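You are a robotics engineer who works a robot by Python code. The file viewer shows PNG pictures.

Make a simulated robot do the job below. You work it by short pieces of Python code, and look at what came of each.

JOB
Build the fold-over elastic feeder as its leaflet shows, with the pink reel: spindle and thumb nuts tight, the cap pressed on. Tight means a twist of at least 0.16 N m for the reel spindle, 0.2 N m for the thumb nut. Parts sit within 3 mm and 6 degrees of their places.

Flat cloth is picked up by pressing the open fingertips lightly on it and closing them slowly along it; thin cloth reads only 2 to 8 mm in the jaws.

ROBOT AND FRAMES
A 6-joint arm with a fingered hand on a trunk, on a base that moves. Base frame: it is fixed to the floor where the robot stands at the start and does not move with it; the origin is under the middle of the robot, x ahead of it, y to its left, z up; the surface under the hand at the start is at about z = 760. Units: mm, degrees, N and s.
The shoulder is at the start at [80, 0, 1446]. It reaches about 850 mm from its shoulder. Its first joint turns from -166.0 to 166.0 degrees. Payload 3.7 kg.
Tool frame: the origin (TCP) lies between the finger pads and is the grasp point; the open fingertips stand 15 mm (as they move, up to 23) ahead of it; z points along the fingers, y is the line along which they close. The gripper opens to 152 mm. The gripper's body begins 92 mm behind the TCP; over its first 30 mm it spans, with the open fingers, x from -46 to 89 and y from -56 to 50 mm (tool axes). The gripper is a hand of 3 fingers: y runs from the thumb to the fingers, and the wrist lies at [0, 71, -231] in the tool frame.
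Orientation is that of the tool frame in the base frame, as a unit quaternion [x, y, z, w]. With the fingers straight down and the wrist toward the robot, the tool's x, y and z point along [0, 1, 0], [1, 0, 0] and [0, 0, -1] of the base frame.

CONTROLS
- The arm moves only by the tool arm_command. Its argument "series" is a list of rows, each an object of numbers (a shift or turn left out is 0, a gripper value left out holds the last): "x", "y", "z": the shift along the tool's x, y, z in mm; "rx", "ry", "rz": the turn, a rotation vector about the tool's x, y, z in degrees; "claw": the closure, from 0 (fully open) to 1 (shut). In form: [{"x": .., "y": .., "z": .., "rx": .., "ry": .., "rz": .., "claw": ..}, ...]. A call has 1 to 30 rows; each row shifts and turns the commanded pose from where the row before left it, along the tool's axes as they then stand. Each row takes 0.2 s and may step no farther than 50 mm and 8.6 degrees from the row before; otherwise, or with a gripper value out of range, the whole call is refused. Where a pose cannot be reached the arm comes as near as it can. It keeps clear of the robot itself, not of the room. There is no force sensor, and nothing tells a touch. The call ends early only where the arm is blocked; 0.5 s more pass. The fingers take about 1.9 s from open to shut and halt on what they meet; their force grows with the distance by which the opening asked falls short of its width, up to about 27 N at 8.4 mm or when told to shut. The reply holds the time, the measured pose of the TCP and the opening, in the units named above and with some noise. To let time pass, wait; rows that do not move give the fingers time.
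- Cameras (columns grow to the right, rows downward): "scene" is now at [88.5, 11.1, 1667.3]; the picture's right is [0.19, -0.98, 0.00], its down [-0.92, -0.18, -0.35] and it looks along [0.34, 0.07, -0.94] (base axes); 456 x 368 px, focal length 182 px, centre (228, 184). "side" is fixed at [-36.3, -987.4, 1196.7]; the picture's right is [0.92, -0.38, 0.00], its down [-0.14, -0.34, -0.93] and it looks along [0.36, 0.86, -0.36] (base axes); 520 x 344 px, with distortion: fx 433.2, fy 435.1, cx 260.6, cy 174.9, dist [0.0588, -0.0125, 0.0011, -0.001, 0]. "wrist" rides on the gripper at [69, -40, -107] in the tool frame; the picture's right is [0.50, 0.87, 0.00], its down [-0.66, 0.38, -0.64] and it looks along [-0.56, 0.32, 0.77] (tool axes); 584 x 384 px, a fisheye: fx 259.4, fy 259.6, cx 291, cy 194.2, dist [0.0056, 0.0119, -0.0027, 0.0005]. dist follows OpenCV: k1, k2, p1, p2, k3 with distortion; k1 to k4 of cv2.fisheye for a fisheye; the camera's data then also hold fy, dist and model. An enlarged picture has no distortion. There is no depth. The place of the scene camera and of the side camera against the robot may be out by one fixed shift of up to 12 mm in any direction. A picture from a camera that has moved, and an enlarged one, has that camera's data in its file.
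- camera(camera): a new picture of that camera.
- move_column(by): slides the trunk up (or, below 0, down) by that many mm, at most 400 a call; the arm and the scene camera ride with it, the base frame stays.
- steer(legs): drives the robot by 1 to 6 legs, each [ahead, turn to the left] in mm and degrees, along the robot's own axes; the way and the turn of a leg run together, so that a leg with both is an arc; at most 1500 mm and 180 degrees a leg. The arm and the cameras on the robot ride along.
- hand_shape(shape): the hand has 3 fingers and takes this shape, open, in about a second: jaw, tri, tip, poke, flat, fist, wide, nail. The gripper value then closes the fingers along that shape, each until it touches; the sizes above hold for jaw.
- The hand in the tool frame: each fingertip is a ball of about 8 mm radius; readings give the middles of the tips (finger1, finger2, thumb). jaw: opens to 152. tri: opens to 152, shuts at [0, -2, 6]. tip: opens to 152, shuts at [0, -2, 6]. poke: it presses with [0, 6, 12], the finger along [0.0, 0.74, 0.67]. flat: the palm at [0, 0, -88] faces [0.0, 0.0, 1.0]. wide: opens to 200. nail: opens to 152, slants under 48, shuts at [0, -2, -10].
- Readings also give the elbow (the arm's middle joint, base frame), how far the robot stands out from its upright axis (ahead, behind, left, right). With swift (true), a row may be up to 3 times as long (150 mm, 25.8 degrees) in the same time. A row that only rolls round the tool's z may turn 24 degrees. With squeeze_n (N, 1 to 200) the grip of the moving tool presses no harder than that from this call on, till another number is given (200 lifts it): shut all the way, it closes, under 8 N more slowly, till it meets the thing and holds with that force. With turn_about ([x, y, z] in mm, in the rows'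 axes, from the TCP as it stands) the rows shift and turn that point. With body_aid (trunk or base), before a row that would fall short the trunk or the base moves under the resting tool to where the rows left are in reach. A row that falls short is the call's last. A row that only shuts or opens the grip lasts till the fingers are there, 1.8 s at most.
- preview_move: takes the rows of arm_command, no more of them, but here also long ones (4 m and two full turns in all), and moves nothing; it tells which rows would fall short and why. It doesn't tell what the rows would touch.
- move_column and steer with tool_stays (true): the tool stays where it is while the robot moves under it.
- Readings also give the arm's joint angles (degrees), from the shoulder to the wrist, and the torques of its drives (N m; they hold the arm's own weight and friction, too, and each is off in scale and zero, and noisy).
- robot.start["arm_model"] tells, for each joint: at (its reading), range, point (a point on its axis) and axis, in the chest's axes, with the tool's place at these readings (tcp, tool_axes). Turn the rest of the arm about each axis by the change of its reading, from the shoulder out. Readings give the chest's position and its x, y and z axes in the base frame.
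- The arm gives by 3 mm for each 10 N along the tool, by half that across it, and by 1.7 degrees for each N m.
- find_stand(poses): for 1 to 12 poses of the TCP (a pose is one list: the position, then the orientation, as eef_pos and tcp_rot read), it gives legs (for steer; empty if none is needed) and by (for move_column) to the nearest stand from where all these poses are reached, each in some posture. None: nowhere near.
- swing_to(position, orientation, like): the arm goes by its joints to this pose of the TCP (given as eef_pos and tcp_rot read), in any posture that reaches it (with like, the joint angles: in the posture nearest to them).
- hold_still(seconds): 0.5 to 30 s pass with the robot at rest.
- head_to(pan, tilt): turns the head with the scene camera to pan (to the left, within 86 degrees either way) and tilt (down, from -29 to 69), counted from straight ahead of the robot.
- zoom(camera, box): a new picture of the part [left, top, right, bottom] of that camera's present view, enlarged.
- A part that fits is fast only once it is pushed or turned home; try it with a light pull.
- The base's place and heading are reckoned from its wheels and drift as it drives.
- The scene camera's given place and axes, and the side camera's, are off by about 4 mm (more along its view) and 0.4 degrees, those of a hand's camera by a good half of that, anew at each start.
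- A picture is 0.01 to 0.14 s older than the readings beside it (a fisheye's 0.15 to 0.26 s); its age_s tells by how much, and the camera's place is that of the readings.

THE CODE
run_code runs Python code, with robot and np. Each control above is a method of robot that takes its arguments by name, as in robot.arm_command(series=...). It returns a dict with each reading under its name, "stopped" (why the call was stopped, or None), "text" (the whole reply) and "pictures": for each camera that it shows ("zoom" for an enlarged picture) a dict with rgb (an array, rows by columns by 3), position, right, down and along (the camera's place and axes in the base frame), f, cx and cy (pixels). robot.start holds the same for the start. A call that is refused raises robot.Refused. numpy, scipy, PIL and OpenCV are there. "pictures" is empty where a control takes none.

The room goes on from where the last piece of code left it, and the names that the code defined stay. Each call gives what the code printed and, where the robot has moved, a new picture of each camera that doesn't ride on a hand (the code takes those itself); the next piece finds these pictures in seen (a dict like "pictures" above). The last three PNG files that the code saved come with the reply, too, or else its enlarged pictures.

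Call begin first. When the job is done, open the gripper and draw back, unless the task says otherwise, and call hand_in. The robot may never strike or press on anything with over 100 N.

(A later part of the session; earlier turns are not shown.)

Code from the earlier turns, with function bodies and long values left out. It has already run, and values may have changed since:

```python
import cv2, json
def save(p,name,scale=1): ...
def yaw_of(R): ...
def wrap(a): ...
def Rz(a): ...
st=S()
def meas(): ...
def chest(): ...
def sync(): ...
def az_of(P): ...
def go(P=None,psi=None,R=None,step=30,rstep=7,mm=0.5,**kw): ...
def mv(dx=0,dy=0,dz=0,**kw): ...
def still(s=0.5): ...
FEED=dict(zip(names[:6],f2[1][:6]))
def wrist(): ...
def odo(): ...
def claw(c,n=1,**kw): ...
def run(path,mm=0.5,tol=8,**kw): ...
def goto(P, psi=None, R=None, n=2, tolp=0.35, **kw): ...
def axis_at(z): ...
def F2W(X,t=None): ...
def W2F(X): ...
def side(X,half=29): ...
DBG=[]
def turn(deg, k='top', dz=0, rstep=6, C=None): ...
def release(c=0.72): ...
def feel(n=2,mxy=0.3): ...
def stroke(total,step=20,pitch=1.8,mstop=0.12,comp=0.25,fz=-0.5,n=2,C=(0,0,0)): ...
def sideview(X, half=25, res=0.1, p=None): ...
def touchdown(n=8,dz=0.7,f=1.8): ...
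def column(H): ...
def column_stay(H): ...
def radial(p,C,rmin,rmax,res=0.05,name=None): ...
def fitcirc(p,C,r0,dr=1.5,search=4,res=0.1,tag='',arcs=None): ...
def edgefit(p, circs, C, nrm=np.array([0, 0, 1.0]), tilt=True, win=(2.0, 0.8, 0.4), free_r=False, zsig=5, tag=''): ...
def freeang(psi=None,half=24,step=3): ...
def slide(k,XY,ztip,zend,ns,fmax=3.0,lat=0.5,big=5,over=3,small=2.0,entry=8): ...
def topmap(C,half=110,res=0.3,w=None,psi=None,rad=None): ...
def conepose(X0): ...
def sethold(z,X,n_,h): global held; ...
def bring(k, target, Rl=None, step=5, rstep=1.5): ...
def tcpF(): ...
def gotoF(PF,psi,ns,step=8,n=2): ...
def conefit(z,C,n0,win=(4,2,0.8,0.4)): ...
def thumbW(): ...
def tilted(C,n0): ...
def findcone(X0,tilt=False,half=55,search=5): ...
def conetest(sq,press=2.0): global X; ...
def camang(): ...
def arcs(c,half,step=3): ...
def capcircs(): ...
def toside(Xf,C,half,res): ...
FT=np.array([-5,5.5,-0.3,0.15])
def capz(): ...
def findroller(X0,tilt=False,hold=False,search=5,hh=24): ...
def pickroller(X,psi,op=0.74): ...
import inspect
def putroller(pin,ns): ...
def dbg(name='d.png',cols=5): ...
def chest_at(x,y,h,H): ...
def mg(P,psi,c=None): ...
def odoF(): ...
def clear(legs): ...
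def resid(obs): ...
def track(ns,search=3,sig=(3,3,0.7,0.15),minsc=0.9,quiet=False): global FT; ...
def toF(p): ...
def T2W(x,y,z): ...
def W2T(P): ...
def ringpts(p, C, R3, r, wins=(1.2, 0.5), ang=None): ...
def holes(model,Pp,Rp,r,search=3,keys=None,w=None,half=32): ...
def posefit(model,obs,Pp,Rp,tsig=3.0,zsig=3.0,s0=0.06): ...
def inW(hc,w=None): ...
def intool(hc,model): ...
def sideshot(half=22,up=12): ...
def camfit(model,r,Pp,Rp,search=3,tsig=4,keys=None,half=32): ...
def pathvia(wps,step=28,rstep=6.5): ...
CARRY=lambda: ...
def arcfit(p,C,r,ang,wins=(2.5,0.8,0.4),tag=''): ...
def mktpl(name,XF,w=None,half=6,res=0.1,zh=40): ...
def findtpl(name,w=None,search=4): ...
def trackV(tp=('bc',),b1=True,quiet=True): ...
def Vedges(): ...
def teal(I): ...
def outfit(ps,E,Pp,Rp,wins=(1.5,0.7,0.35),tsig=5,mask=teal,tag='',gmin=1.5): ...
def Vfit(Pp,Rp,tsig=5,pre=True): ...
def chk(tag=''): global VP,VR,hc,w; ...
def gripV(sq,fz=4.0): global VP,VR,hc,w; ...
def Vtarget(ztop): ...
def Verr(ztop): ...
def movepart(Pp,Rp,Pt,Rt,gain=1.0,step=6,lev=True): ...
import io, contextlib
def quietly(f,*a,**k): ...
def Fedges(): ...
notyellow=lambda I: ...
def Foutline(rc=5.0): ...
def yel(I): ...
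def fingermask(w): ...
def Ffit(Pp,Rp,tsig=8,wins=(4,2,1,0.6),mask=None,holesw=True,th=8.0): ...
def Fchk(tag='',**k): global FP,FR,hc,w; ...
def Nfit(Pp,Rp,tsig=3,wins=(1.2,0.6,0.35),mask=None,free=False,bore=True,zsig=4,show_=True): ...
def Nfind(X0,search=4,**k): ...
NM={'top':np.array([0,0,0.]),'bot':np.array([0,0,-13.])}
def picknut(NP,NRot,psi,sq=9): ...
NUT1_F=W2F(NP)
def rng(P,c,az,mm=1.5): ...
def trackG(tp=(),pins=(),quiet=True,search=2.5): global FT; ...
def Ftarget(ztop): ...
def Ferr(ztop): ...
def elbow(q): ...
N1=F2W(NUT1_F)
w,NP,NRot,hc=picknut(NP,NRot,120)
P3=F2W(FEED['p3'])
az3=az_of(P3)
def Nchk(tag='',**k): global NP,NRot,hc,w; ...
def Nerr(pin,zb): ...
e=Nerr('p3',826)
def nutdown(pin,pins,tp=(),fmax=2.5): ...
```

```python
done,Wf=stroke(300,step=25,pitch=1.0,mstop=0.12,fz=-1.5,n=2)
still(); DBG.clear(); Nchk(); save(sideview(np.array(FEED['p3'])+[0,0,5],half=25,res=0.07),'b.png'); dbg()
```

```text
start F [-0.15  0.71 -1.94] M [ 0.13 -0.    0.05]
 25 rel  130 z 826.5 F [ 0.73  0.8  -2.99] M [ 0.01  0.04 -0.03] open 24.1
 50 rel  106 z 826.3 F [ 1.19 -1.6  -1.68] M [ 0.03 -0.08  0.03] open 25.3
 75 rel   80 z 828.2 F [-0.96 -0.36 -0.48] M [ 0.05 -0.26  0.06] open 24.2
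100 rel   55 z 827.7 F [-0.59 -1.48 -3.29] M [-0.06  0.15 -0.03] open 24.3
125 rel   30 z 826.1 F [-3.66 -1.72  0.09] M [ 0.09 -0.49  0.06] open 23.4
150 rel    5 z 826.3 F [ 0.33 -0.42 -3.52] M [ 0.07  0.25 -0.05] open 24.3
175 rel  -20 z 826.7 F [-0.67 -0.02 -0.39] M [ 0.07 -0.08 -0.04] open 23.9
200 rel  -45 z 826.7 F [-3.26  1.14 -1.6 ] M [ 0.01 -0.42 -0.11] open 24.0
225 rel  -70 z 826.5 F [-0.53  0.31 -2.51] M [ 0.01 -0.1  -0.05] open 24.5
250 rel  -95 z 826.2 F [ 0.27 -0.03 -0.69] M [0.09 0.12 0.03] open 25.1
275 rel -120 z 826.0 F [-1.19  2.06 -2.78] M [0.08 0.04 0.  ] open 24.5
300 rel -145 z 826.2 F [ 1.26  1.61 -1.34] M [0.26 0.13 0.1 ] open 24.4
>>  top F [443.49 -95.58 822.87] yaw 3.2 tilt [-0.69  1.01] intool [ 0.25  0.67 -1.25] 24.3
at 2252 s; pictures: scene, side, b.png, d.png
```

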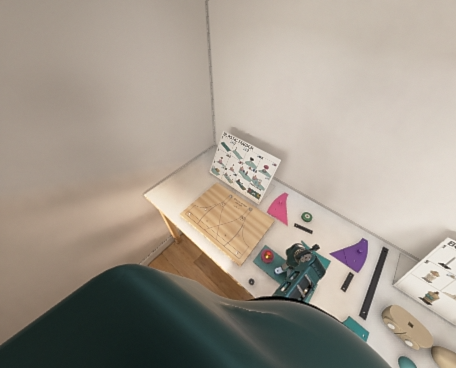

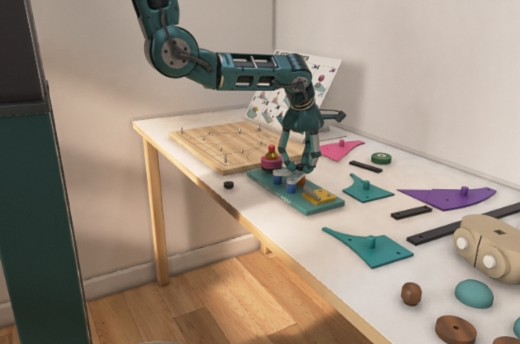

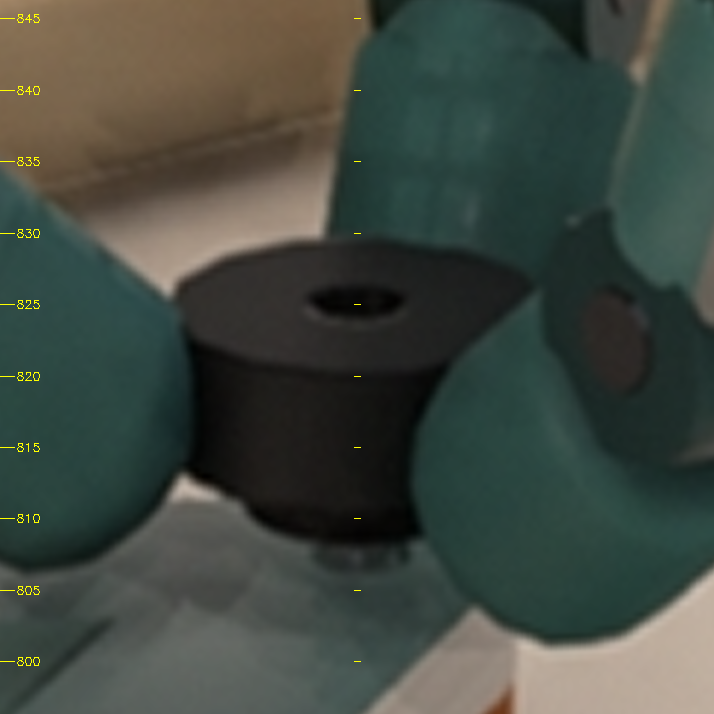

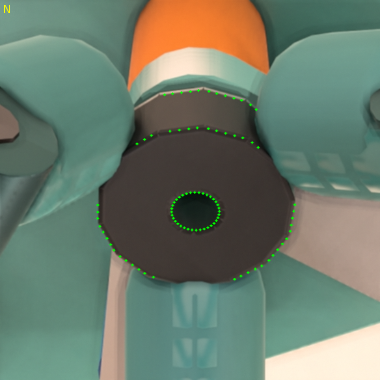

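```python
def nutz(pin,z0):
    C=np.r_[np.array(FEED[pin])[:2],z0]; im=sideview(C,half=12,res=0.05); g=cv2.GaussianBlur(im.astype(np.float32).mean(-1),(0,0),2); n=g.shape[0]
    k=np.zeros((61,161),np.float32); cv2.ellipse(k,(80,30),(78,29),0,0,360,-1,-1); cv2.ellipse(k,(80,30),(62,21),0,0,360,0,-1); k/=-k.sum(); k2=np.zeros_like(k); cv2.ellipse(k2,(80,30),(58,18),0,0,360,1,-1); k+=k2/k2.sum()
    m=cv2.filter2D(np.minimum(g,70),-1,k); sub=m[n//2-70:n//2+70,n//2-25:n//2+25]; v,u=np.unravel_index(sub.argmin(),sub.shape); v+=n//2-70; u+=n//2-25
    cv2.ellipse(im,(int(u),int(v)),(64,22),0,0,360,(0,255,0),1); zz=z0-(v-(n-1)/2)*0.05; DBG.append((cv2.resize(im,(380,380)),'%.2f'%zz)); return round(zz,2)
release(0.76); sync(); mv(dz=24,step=6); column_stay(1464); P3=F2W(FEED['p3'])
DBG.clear(); print(nutz('p3',825))
print([mg([P3[0],P3[1],zz],az3+r) for r in (155,90,0,-90,-155) for zz in (836,850)])
turn(az3+155-wrap(yaw_of(st.R)-az3)-az3,C=[0,0,0],rstep=8); still(); claw(0.97,2,squeeze_n=3); print(st.last['fingertips'])
trackG((),('p1','p2','p4'),quiet=False); P3=F2W(FEED['p3']); goto([P3[0],P3[1],845],psi=az3+155); save(wrist(),'w.png',1.5)
print(touchdown(n=14,dz=0.8,f=4.0)); dbg()
```

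```text
825.22
[32, 30, 27, 24, 13, 5, 27, 24, 32, 31]
[[9.1, 5.2, 5.8], [-9.3, 5.0, 6.0], [-0.6, -9.6, 5.9]]
FT [52.2  -9.52  0.33 -0.45] ['p2', 'p4'] res [0. 0.]
z 842.4 Fz -0.2 6.0
z 842.4 Fz 0.2 6.0
z 841.2 Fz -0.7 6.0
z 840.9 Fz 0.2 6.0
z 841.4 Fz -1.9 5.1
z 840.7 Fz -1.9 5.6
z 840.6 Fz -4.6 5.8
True
at 2280 s; pictures: scene, side, w.png, d.png
```

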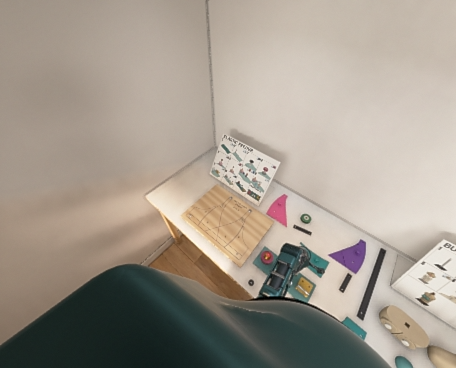

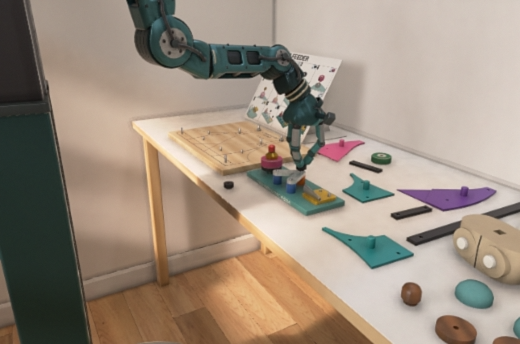

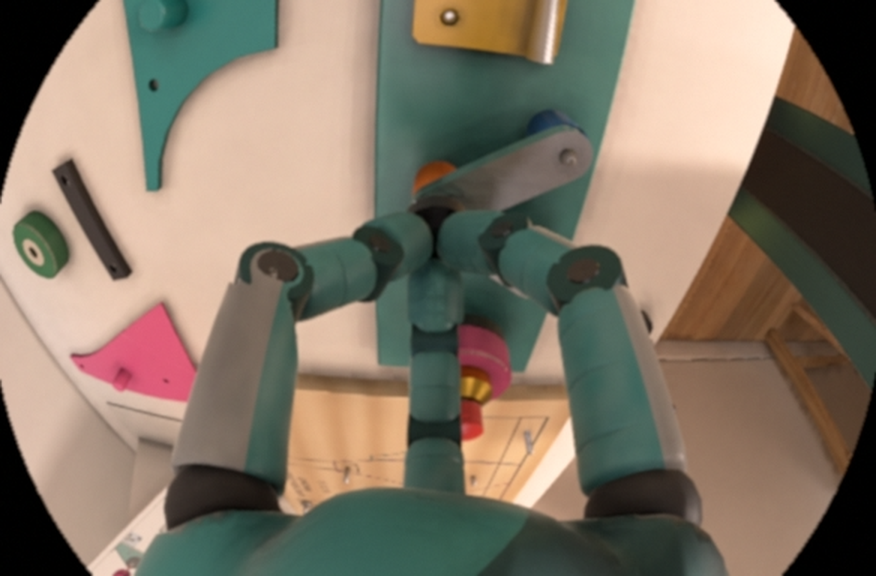

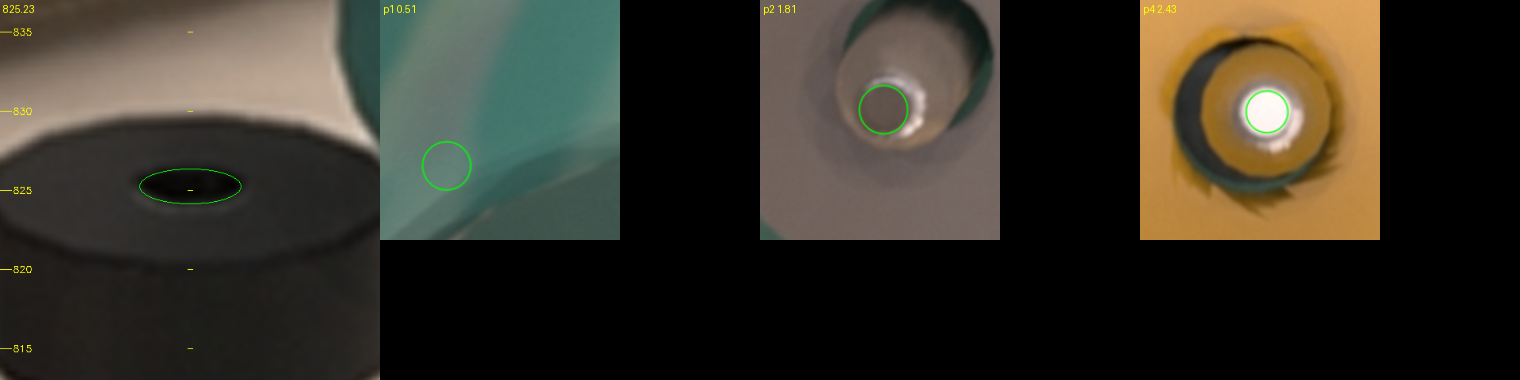

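```python
done,Wf=stroke(300,step=30,pitch=1.0,mstop=0.2,fz=-5.5,n=1,comp=0.2)
mv(dz=14,step=6); still(); DBG.clear(); print(nutz('p3',824.5),meas()[0]); dbg()
```

```text
start F [ 0.68 -0.45 -3.86] M [0.16 0.09 0.08]
 30 rel  125 z 841.3 F [ 0.75  2.09 -5.44] M [-0.04  0.13 -0.08] open 5.5
 60 rel   96 z 841.3 F [-0.56 -2.02 -5.98] M [0.05 0.03 0.  ] open 5.4
 90 rel   65 z 841.0 F [-0.33  0.18 -6.23] M [ 0.2   0.08 -0.02] open 4.2
120 rel   35 z 840.7 F [ 0.45  1.09 -9.07] M [-0.04  0.28 -0.1 ] open 5.0
150 rel    5 z 840.8 F [ 1.66  1.96 -7.09] M [-0.04  0.33 -0.03] open 4.9
180 rel  -25 z 840.5 F [-0.04 -0.78 -6.17] M [ 0.01 -0.2  -0.03] open 4.4
210 rel  -54 z 840.9 F [ 1.5   0.45 -5.44] M [-0.01 -0.03  0.03] open 5.3
240 rel  -85 z 840.8 F [-0.36  0.22 -4.08] M [-0.2  -0.37 -0.12] open 5.3
270 rel -115 z 841.2 F [ 0.44 -1.32 -4.77] M [-0.21 -0.25 -0.09] open 5.0
300 rel -145 z 841.1 F [ 0.45 -1.   -4.89] M [-0.2  -0.15 -0.1 ] open 5.1
825.08 [ 494.9 -105.4  853.9]
at 2301 s; pictures: scene, side, d.png
```

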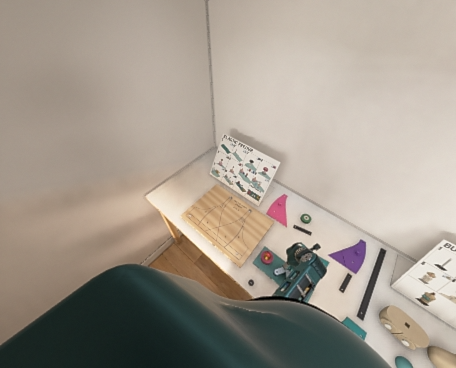

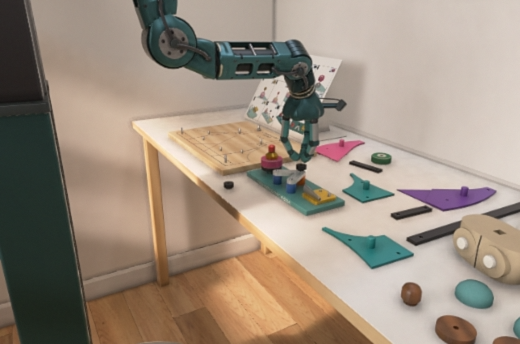

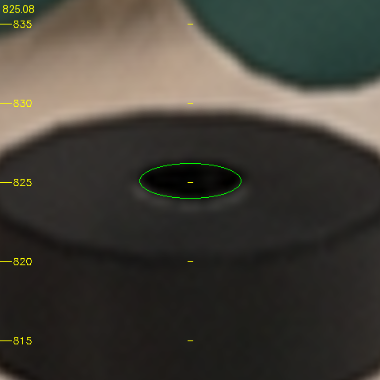

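```python
def pressto(fz,n=14):
    for i in range(n):
        Wf=feel(1)
        if Wf[2]<fz*0.9: break
        mv(dz=float(np.clip((fz-Wf[2])*0.22,-1.8,-0.4)),tol=12)
    print('press',Wf[:3],meas()[0][2],st.last['fingertips'])
turn(155-wrap(yaw_of(st.R)-az3),C=[0,0,0],rstep=8); still()
trackG((),('p2','p4')); P3=F2W(FEED['p3']); goto([P3[0],P3[1],843],psi=az3+155)
pressto(-15)
done,Wf=stroke(300,step=30,pitch=1.0,mstop=0.25,fz=-15,n=1,comp=0.2) if False else (0,0)
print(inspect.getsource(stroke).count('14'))
exec(inspect.getsource(stroke).replace('>14:','>12+abs(fz):').replace('run(path)','run(path,tol=12)'))
done,Wf=stroke(300,step=30,pitch=1.0,mstop=0.25,fz=-15,n=1,comp=0.2)
print(st.last['fingertips']); mv(dz=18,step=6); still(); DBG.clear(); print(nutz('p3',824.5),meas()[0]); dbg()
```

```text
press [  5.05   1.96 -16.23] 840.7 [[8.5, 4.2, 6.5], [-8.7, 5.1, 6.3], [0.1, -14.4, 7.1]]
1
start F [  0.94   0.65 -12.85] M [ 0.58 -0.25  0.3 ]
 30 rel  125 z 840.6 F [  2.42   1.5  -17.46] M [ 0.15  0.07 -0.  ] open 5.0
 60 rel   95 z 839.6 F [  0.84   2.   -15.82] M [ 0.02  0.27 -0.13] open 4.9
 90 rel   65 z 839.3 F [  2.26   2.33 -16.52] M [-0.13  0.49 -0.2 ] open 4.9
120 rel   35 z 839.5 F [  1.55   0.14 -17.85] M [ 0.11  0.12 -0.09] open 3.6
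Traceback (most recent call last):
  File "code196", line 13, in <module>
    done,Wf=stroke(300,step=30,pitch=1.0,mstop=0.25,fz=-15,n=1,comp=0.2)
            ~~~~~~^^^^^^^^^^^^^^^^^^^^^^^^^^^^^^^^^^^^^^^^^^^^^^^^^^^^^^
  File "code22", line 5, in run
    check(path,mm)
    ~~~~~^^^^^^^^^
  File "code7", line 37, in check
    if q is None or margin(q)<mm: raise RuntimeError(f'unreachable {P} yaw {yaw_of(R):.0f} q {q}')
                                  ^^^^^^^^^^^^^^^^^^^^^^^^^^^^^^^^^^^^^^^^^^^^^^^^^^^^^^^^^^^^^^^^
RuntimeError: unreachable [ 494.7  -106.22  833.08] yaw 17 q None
at 2329 s; pictures: scene, side, 5215_zoom.png, 5216_zoom.png
```

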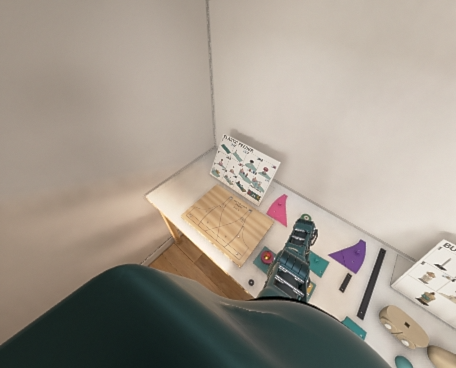

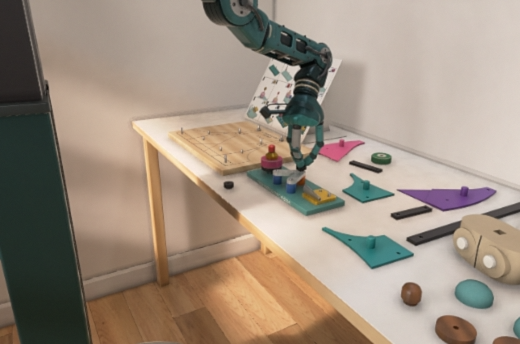

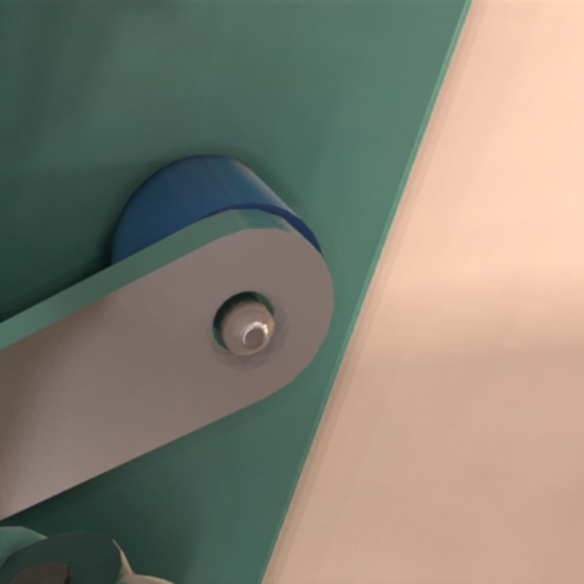

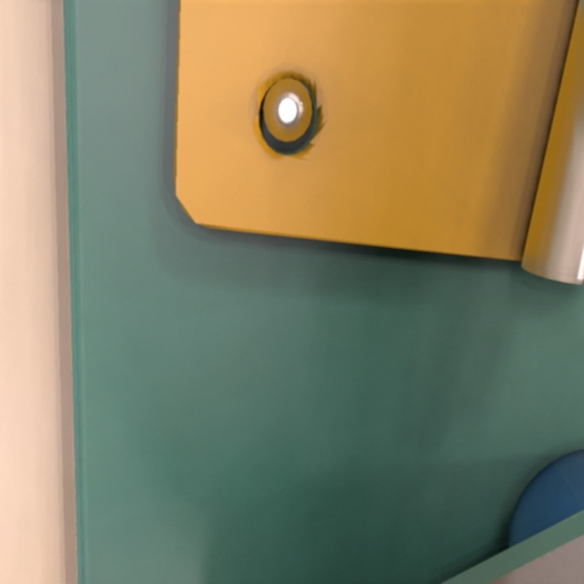

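```python
print(st.last['fingertips'],chest()[0]); mv(dz=12,step=4,tol=12); still(); column(1470); DBG.clear(); print(nutz('p3',824.5),meas()[0]); dbg()
```

```text
[[8.5, 4.2, 6.5], [-8.7, 5.1, 6.3], [-0.3, -10.2, 6.3]] [  29.6 -149.4 1463.5]
824.72 [ 496.  -104.4  853. ]
at 2332 s; pictures: scene, side, d.png
```

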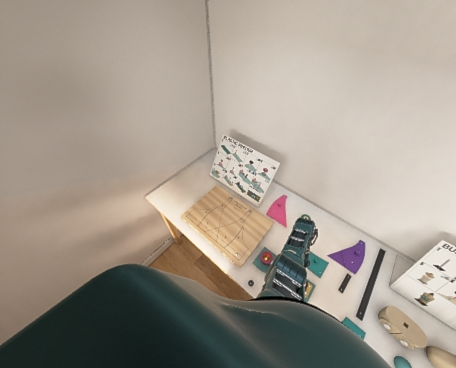

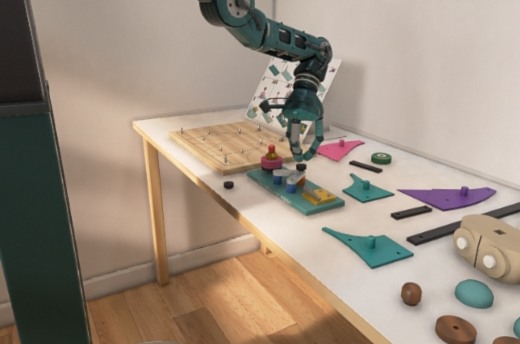

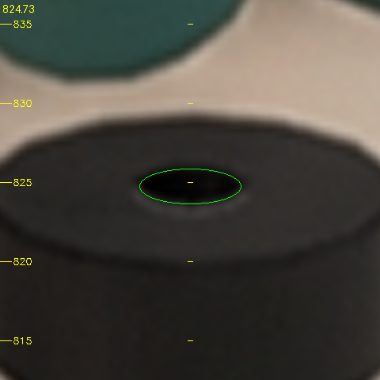

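```python
def sidestroke(pin,ztop,zmin,pins,total=300,sq=9,step=30,rel0=155):
    Pn=F2W(FEED[pin]); az=az_of(Pn)
    turn(rel0-wrap(yaw_of(st.R)-az),C=[0,0,0],rstep=8); still(); trackG((),pins); Pn=F2W(FEED[pin])
    goto([Pn[0],Pn[1],max(ztop+2.5,zmin+1.0)],psi=az+rel0,step=6); trackG((),pins); e=F2W(FEED[pin])-axis_at(ztop); mv(e[0]*0.7,e[1]*0.7,0)
    claw(1,1,squeeze_n=4); r=claw(1,2,squeeze_n=sq); print('grip',r['opening'],meas()[0][2])
    buf=io.StringIO()
    with contextlib.redirect_stdout(buf): done,Wf=stroke(total,step=step,pitch=1.0,mstop=0.2,fz=-0.3,n=1)
    L=buf.getvalue().split('\n'); print(done,[l.split('M')[1].split(']')[0].split()[-1] for l in L if 'open' in l],L[-2])
    release(0.76); sync(); mv(dz=4,step=4); return done,Wf
claw(0.76,2); column_stay(1446) if False else None
go(psi=az3+100); column_stay(1446); zt=824.72; DBG.clear(); ZS=[]
mv(dz=836-st.P[2],step=6) if False else None
for k in range(4):
    done,Wf=sidestroke('p3',zt,824.5,('p2','p4')); 
    turn(155-wrap(yaw_of(st.R)-az3),C=[0,0,0],rstep=8); mv(dz=18,step=6); still(); DBG.clear(); zt=nutz('p3',zt-0.8); ZS.append(DBG[-1]); print('top',zt)
    if done<300: break
DBG[:]=ZS; dbg(cols=4)
```

```text
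grip 22.7 827.5
300 ['0.07', '0.06', '-0.17', '-0.06', '-0.1', '-0.03', '-0.14', '-0.16', '-0.07', '-0.02'] 300 rel -145 z 826.4 F [ 4.85 -1.55 -3.05] M [-0.11  0.23 -0.02] open 22.0
top 823.9
FT [52.48 -8.35  0.49 -0.26] ['p2'] res [0.]
grip 22.5 824.8
300 ['-0.04', '0.07', '0.02', '-0.11', '0.05', '-0.05', '0.12', '-0.08', '-0.07', '0.16'] 300 rel -145 z 824.3 F [ 0.87 -0.61 -2.38] M [0.29 0.43 0.16] open 22.7
top 822.92
FT [52.61 -8.08  0.8  -0.26] ['p2'] res [0.]
grip 23.8 824.8
300 ['-0.03', '0.08', '0.1', '0.03', '0.08', '-0.03', '0.06', '0.02', '0.13', '-0.01'] 300 rel -145 z 824.0 F [0.95 1.69 0.63] M [ 0.12 -0.23 -0.01] open 24.1
top 822.14
grip 21.0 824.2
90 ['0.04', '-0.16', '-0.26'] twist
top 822.02
at 2475 s; pictures: scene, side, d.png
```

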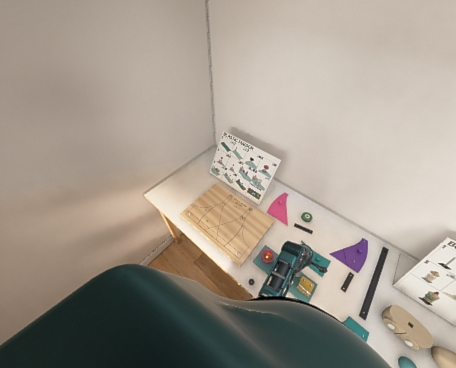

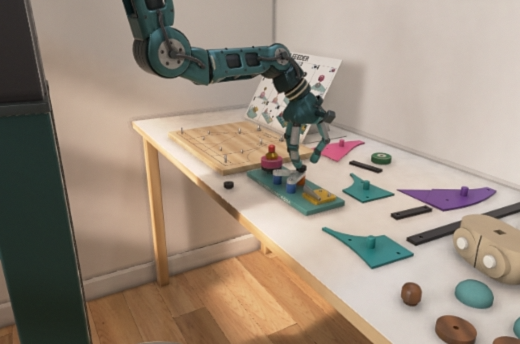

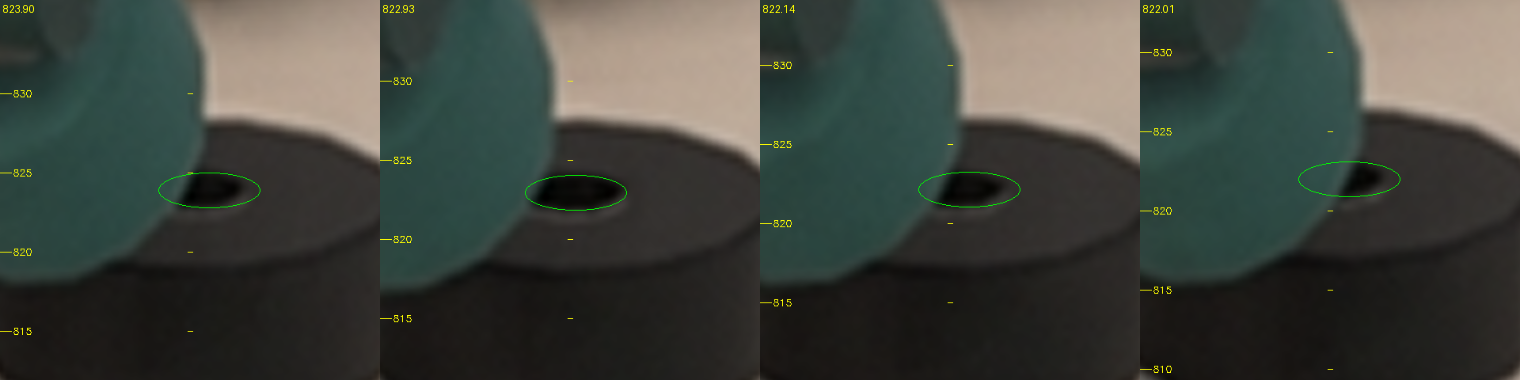

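```python
still(); sync(); print(meas()[0],st.last['opening'],chest()[0])
mv(dz=16,step=6); still(); DBG.clear(); zt=nutz('p3',821.8); print(zt)
save(sideview(np.array(FEED['p3'])+[0,0,-3],half=20,res=0.045),'b.png'); dbg()
```

```text
[ 496.6 -106.7  843.7] 36.7 [  33.1 -149.3 1446.9]
821.97
at 2477 s; pictures: scene, side, b.png, d.png
```

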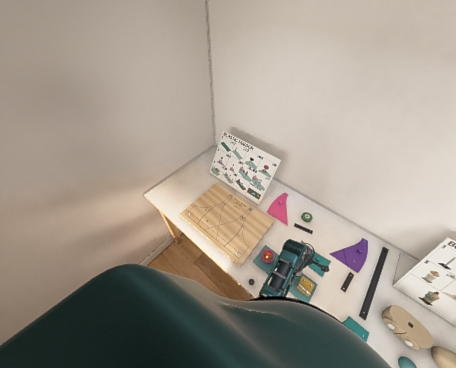

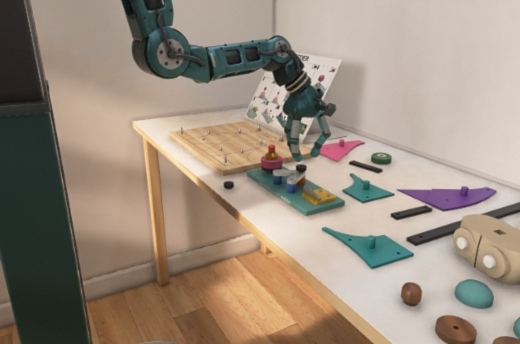

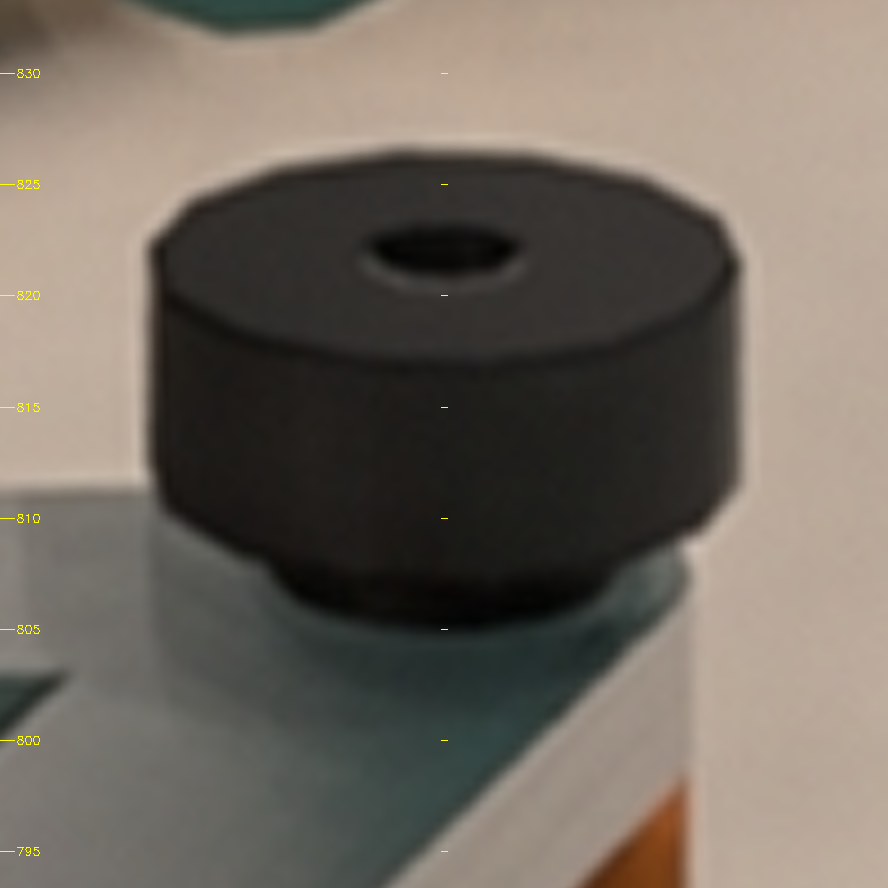

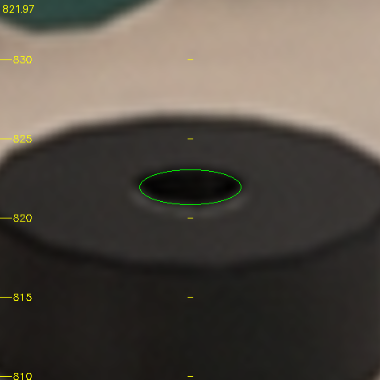

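```python
def nyaw(R): return np.degrees(np.arctan2(R[1,0],R[0,0]))
def tighten2(pin,ztop,psi,pins,zg,sq=24,steps=10,d=3.0,mgoal=0.34,op=0.76,n=8):
    global w,NP,NRot,hc
    claw(op,2); Pn=F2W(FEED[pin]); goto([Pn[0],Pn[1],ztop+22],psi=psi,step=8); trackG((),pins)
    Pn=F2W(np.r_[np.array(FEED[pin])[:2],ztop]); goto([Pn[0],Pn[1],zg+FT[2]],psi=psi,step=5)
    w,NP,NRot,hc=Nfind(np.r_[axis_at(ztop)[:2],ztop+FT[2]],search=3,tsig=0.5,wins=(2,1,0.5,0.35)); e=NP-axis_at(NP[2]); print('e',e,intool(hc,NM)['top']); mv(e[0]*0.7,e[1]*0.7,0)
    W0=feel(n,mxy=0.5); print('free',W0)
    claw(1,1,squeeze_n=5); claw(1,2,squeeze_n=12); r=claw(1,2,squeeze_n=sq); Wf=feel(n,mxy=0.5)-W0; print('grip',r['opening'],r['fingertips'],Wf)
    return W0,twist(W0,steps,d,mgoal,n)
def twist(W0,steps,d,mgoal,n=8,fz=-1.0):
    global w,NP,NRot,hc
    Wf=feel(3,mxy=0.5)-W0
    for i in range(steps):
        adj=np.clip(-(Wf[:3]-[0,0,fz])*[0.15,0.15,0.1],-0.7,0.7)
        run([(st.P+adj,Rz(-d)@st.R)]); Wf=feel(n,mxy=0.5)-W0
        w,NP,NRot,hc=Nfit(NP,NRot,mask=22,tsig=0.5,wins=(1.5,0.7,0.35),show_=False)
        print('cmd %.1f hand %.1f nut %.1f'%(yaw_of(st.R),yaw_of(meas()[1]),nyaw(NRot)),'F',Wf[:3],'M',Wf[3:],'top in tool',intool(hc,NM)['top'][2],'open',st.last['opening'])
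        if -Wf[5]>mgoal: break
    return Wf
DBG.clear(); W0,Wf=tighten2('p3',821.7,135,('p2','p4'),823.8)
DBG[:]=DBG[-4:]; dbg(cols=4); save(sideview(np.array(FEED['p3'])+[0,0,0],half=28,res=0.07),'b.png')
```

```text
N pose [ 496.62 -104.4   821.52] yaw -110.7 tilt [-0.05  0.43] inl 112 142 
e [1.51 0.5  0.  ] [0.07 0.22 0.05]
free [-0.35 -0.24  0.31  0.07 -0.08  0.03]
grip 22.1 [[15.7, 8.3, 5.4], [-16.3, 8.8, 5.3], [-0.2, -16.9, 6.3]] [-0.9   2.34  4.79 -0.    0.11  0.01]
cmd 132.0 hand 132.2 nut -110.2 F [-0.51  1.03  2.53] M [-0.03  0.03 -0.04] top in tool -0.41 open 22.6
cmd 129.0 hand 129.4 nut -110.2 F [1.9  2.29 2.39] M [ 0.01  0.13 -0.21] top in tool -0.61 open 22.7
cmd 126.0 hand 126.6 nut -109.9 F [0.31 2.78 0.62] M [ 0.04  0.09 -0.3 ] top in tool -0.56 open 22.0
cmd 123.0 hand 123.7 nut -110.5 F [ 0.48  1.86 -0.13] M [ 0.03  0.1  -0.36] top in tool -0.78 open 21.9
at 2515 s; pictures: scene, side, d.png, b.png
```

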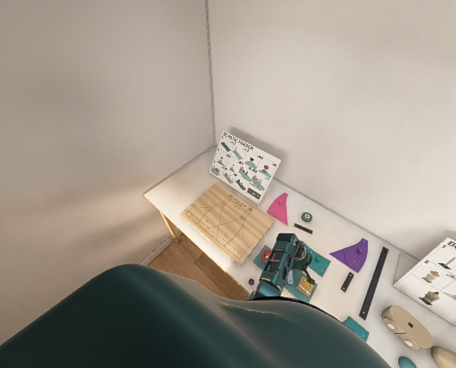

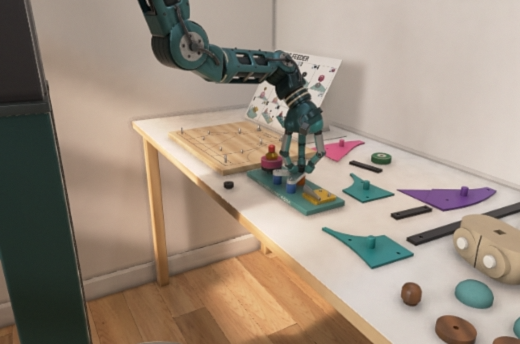

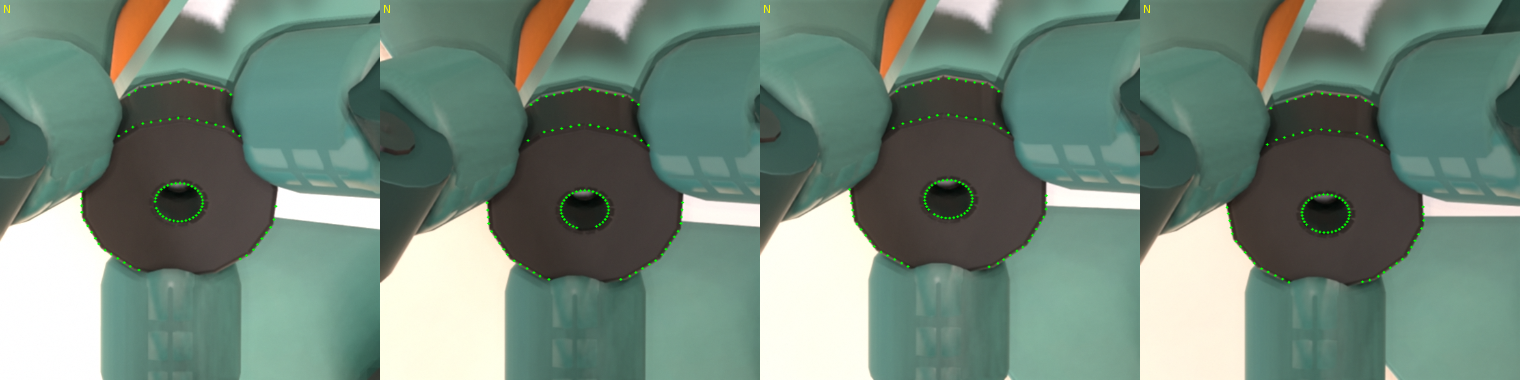

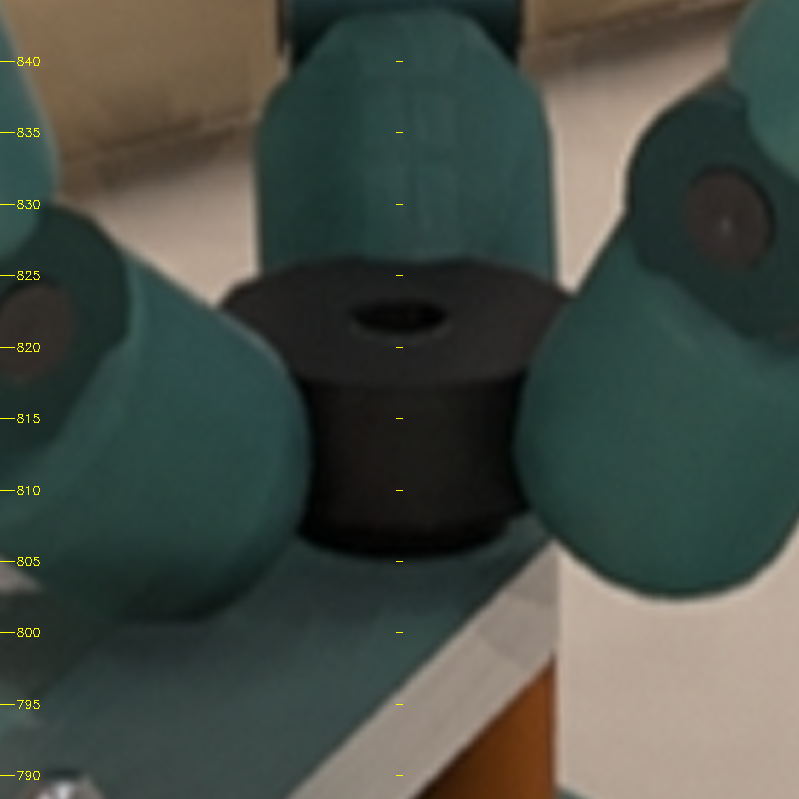

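```python
DBG.clear(); Wf=twist(W0,2,2.5,0.41); print(feel(10,mxy=0.5)-W0)
release(0.76); print('after release',feel(8,mxy=0.5)-W0); sync(); mv(dz=38,step=7); still()
w,NP,NRot,hc=Nfit(NP,NRot,tsig=0.5,wins=(2,1,0.5,0.35)); DBG.clear(); print(nutz('p3',821.8)); YAW3=nyaw(NRot)-FT[3]
save(side([425,-100,805],half=26),'b.png',2)
```

```text
cmd 120.5 hand 121.3 nut -110.1 F [-0.47  2.77 -0.12] M [ 0.13  0.07 -0.43] top in tool -0.56 open 21.9
[-0.08  2.31 -0.25  0.07  0.09 -0.42]
after release [ 0.97  0.4  -3.25 -0.1   0.03 -0.05]
N pose [ 496.69 -103.14  821.24] yaw -110.0 tilt [-0.28 -0.82] inl 103 126 
821.97
at 2535 s; pictures: scene, side, b.png
```

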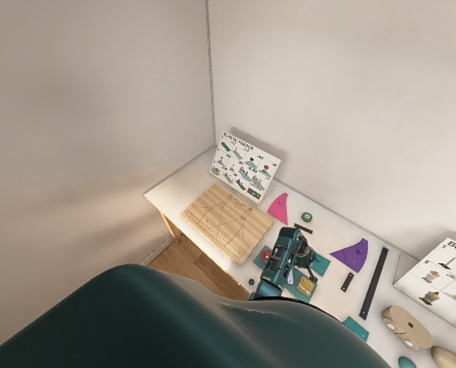

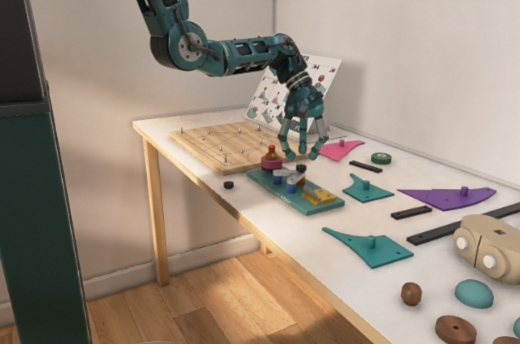

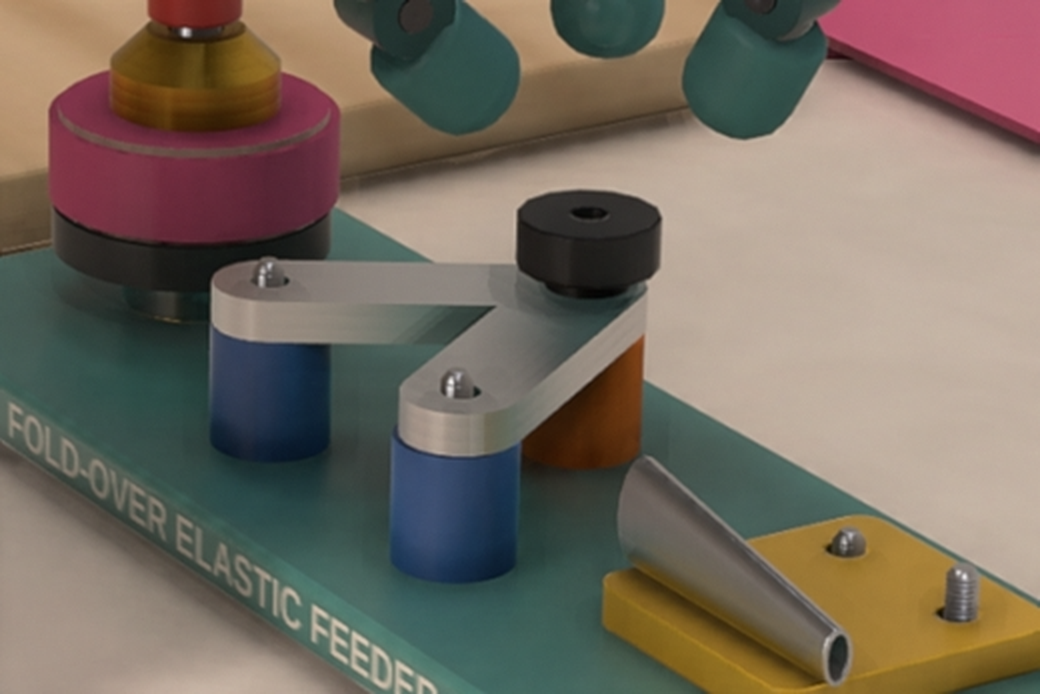

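```python
mv(dz=15,step=10); N2=F2W([279.5,-18.7,772.7])
go(F2W([330,-120,875]),psi=130,step=20); go([N2[0],N2[1],850],psi=142,step=20); goto([N2[0],N2[1],805],psi=142,step=12)
DBG.clear(); w,NP,NRot,hc=Nfind(N2,search=6,tsig=0.5); save(w,'w.png',1.5); dbg(cols=3)
P5=F2W(FEED['p5']); az5=az_of(P5); o=odo(); print(az5)
for H in (1400,1410,1420,1430,1440):
    c=chest_at(*o,H); print(H,[(zz,mg([P5[0],P5[1],zz],az5,c)) for zz in (798,804,810,816,824)])
```

```text
N pose [331.22 -25.92 772.25] yaw -102.6 tilt [ 0.1 -0.6] inl 107 138 
-9.736792164775942
1400 [(798, 7), (804, 4), (810, 2), (816, -1), (824, -4)]
1410 [(798, None), (804, 10), (810, 6), (816, 3), (824, 0)]
1420 [(798, None), (804, None), (810, None), (816, 9), (824, 4)]
1430 [(798, None), (804, None), (810, None), (816, None), (824, 10)]
1440 [(798, None), (804, None), (810, None), (816, None), (824, None)]
at 2542 s; pictures: scene, side, w.png, d.png
```

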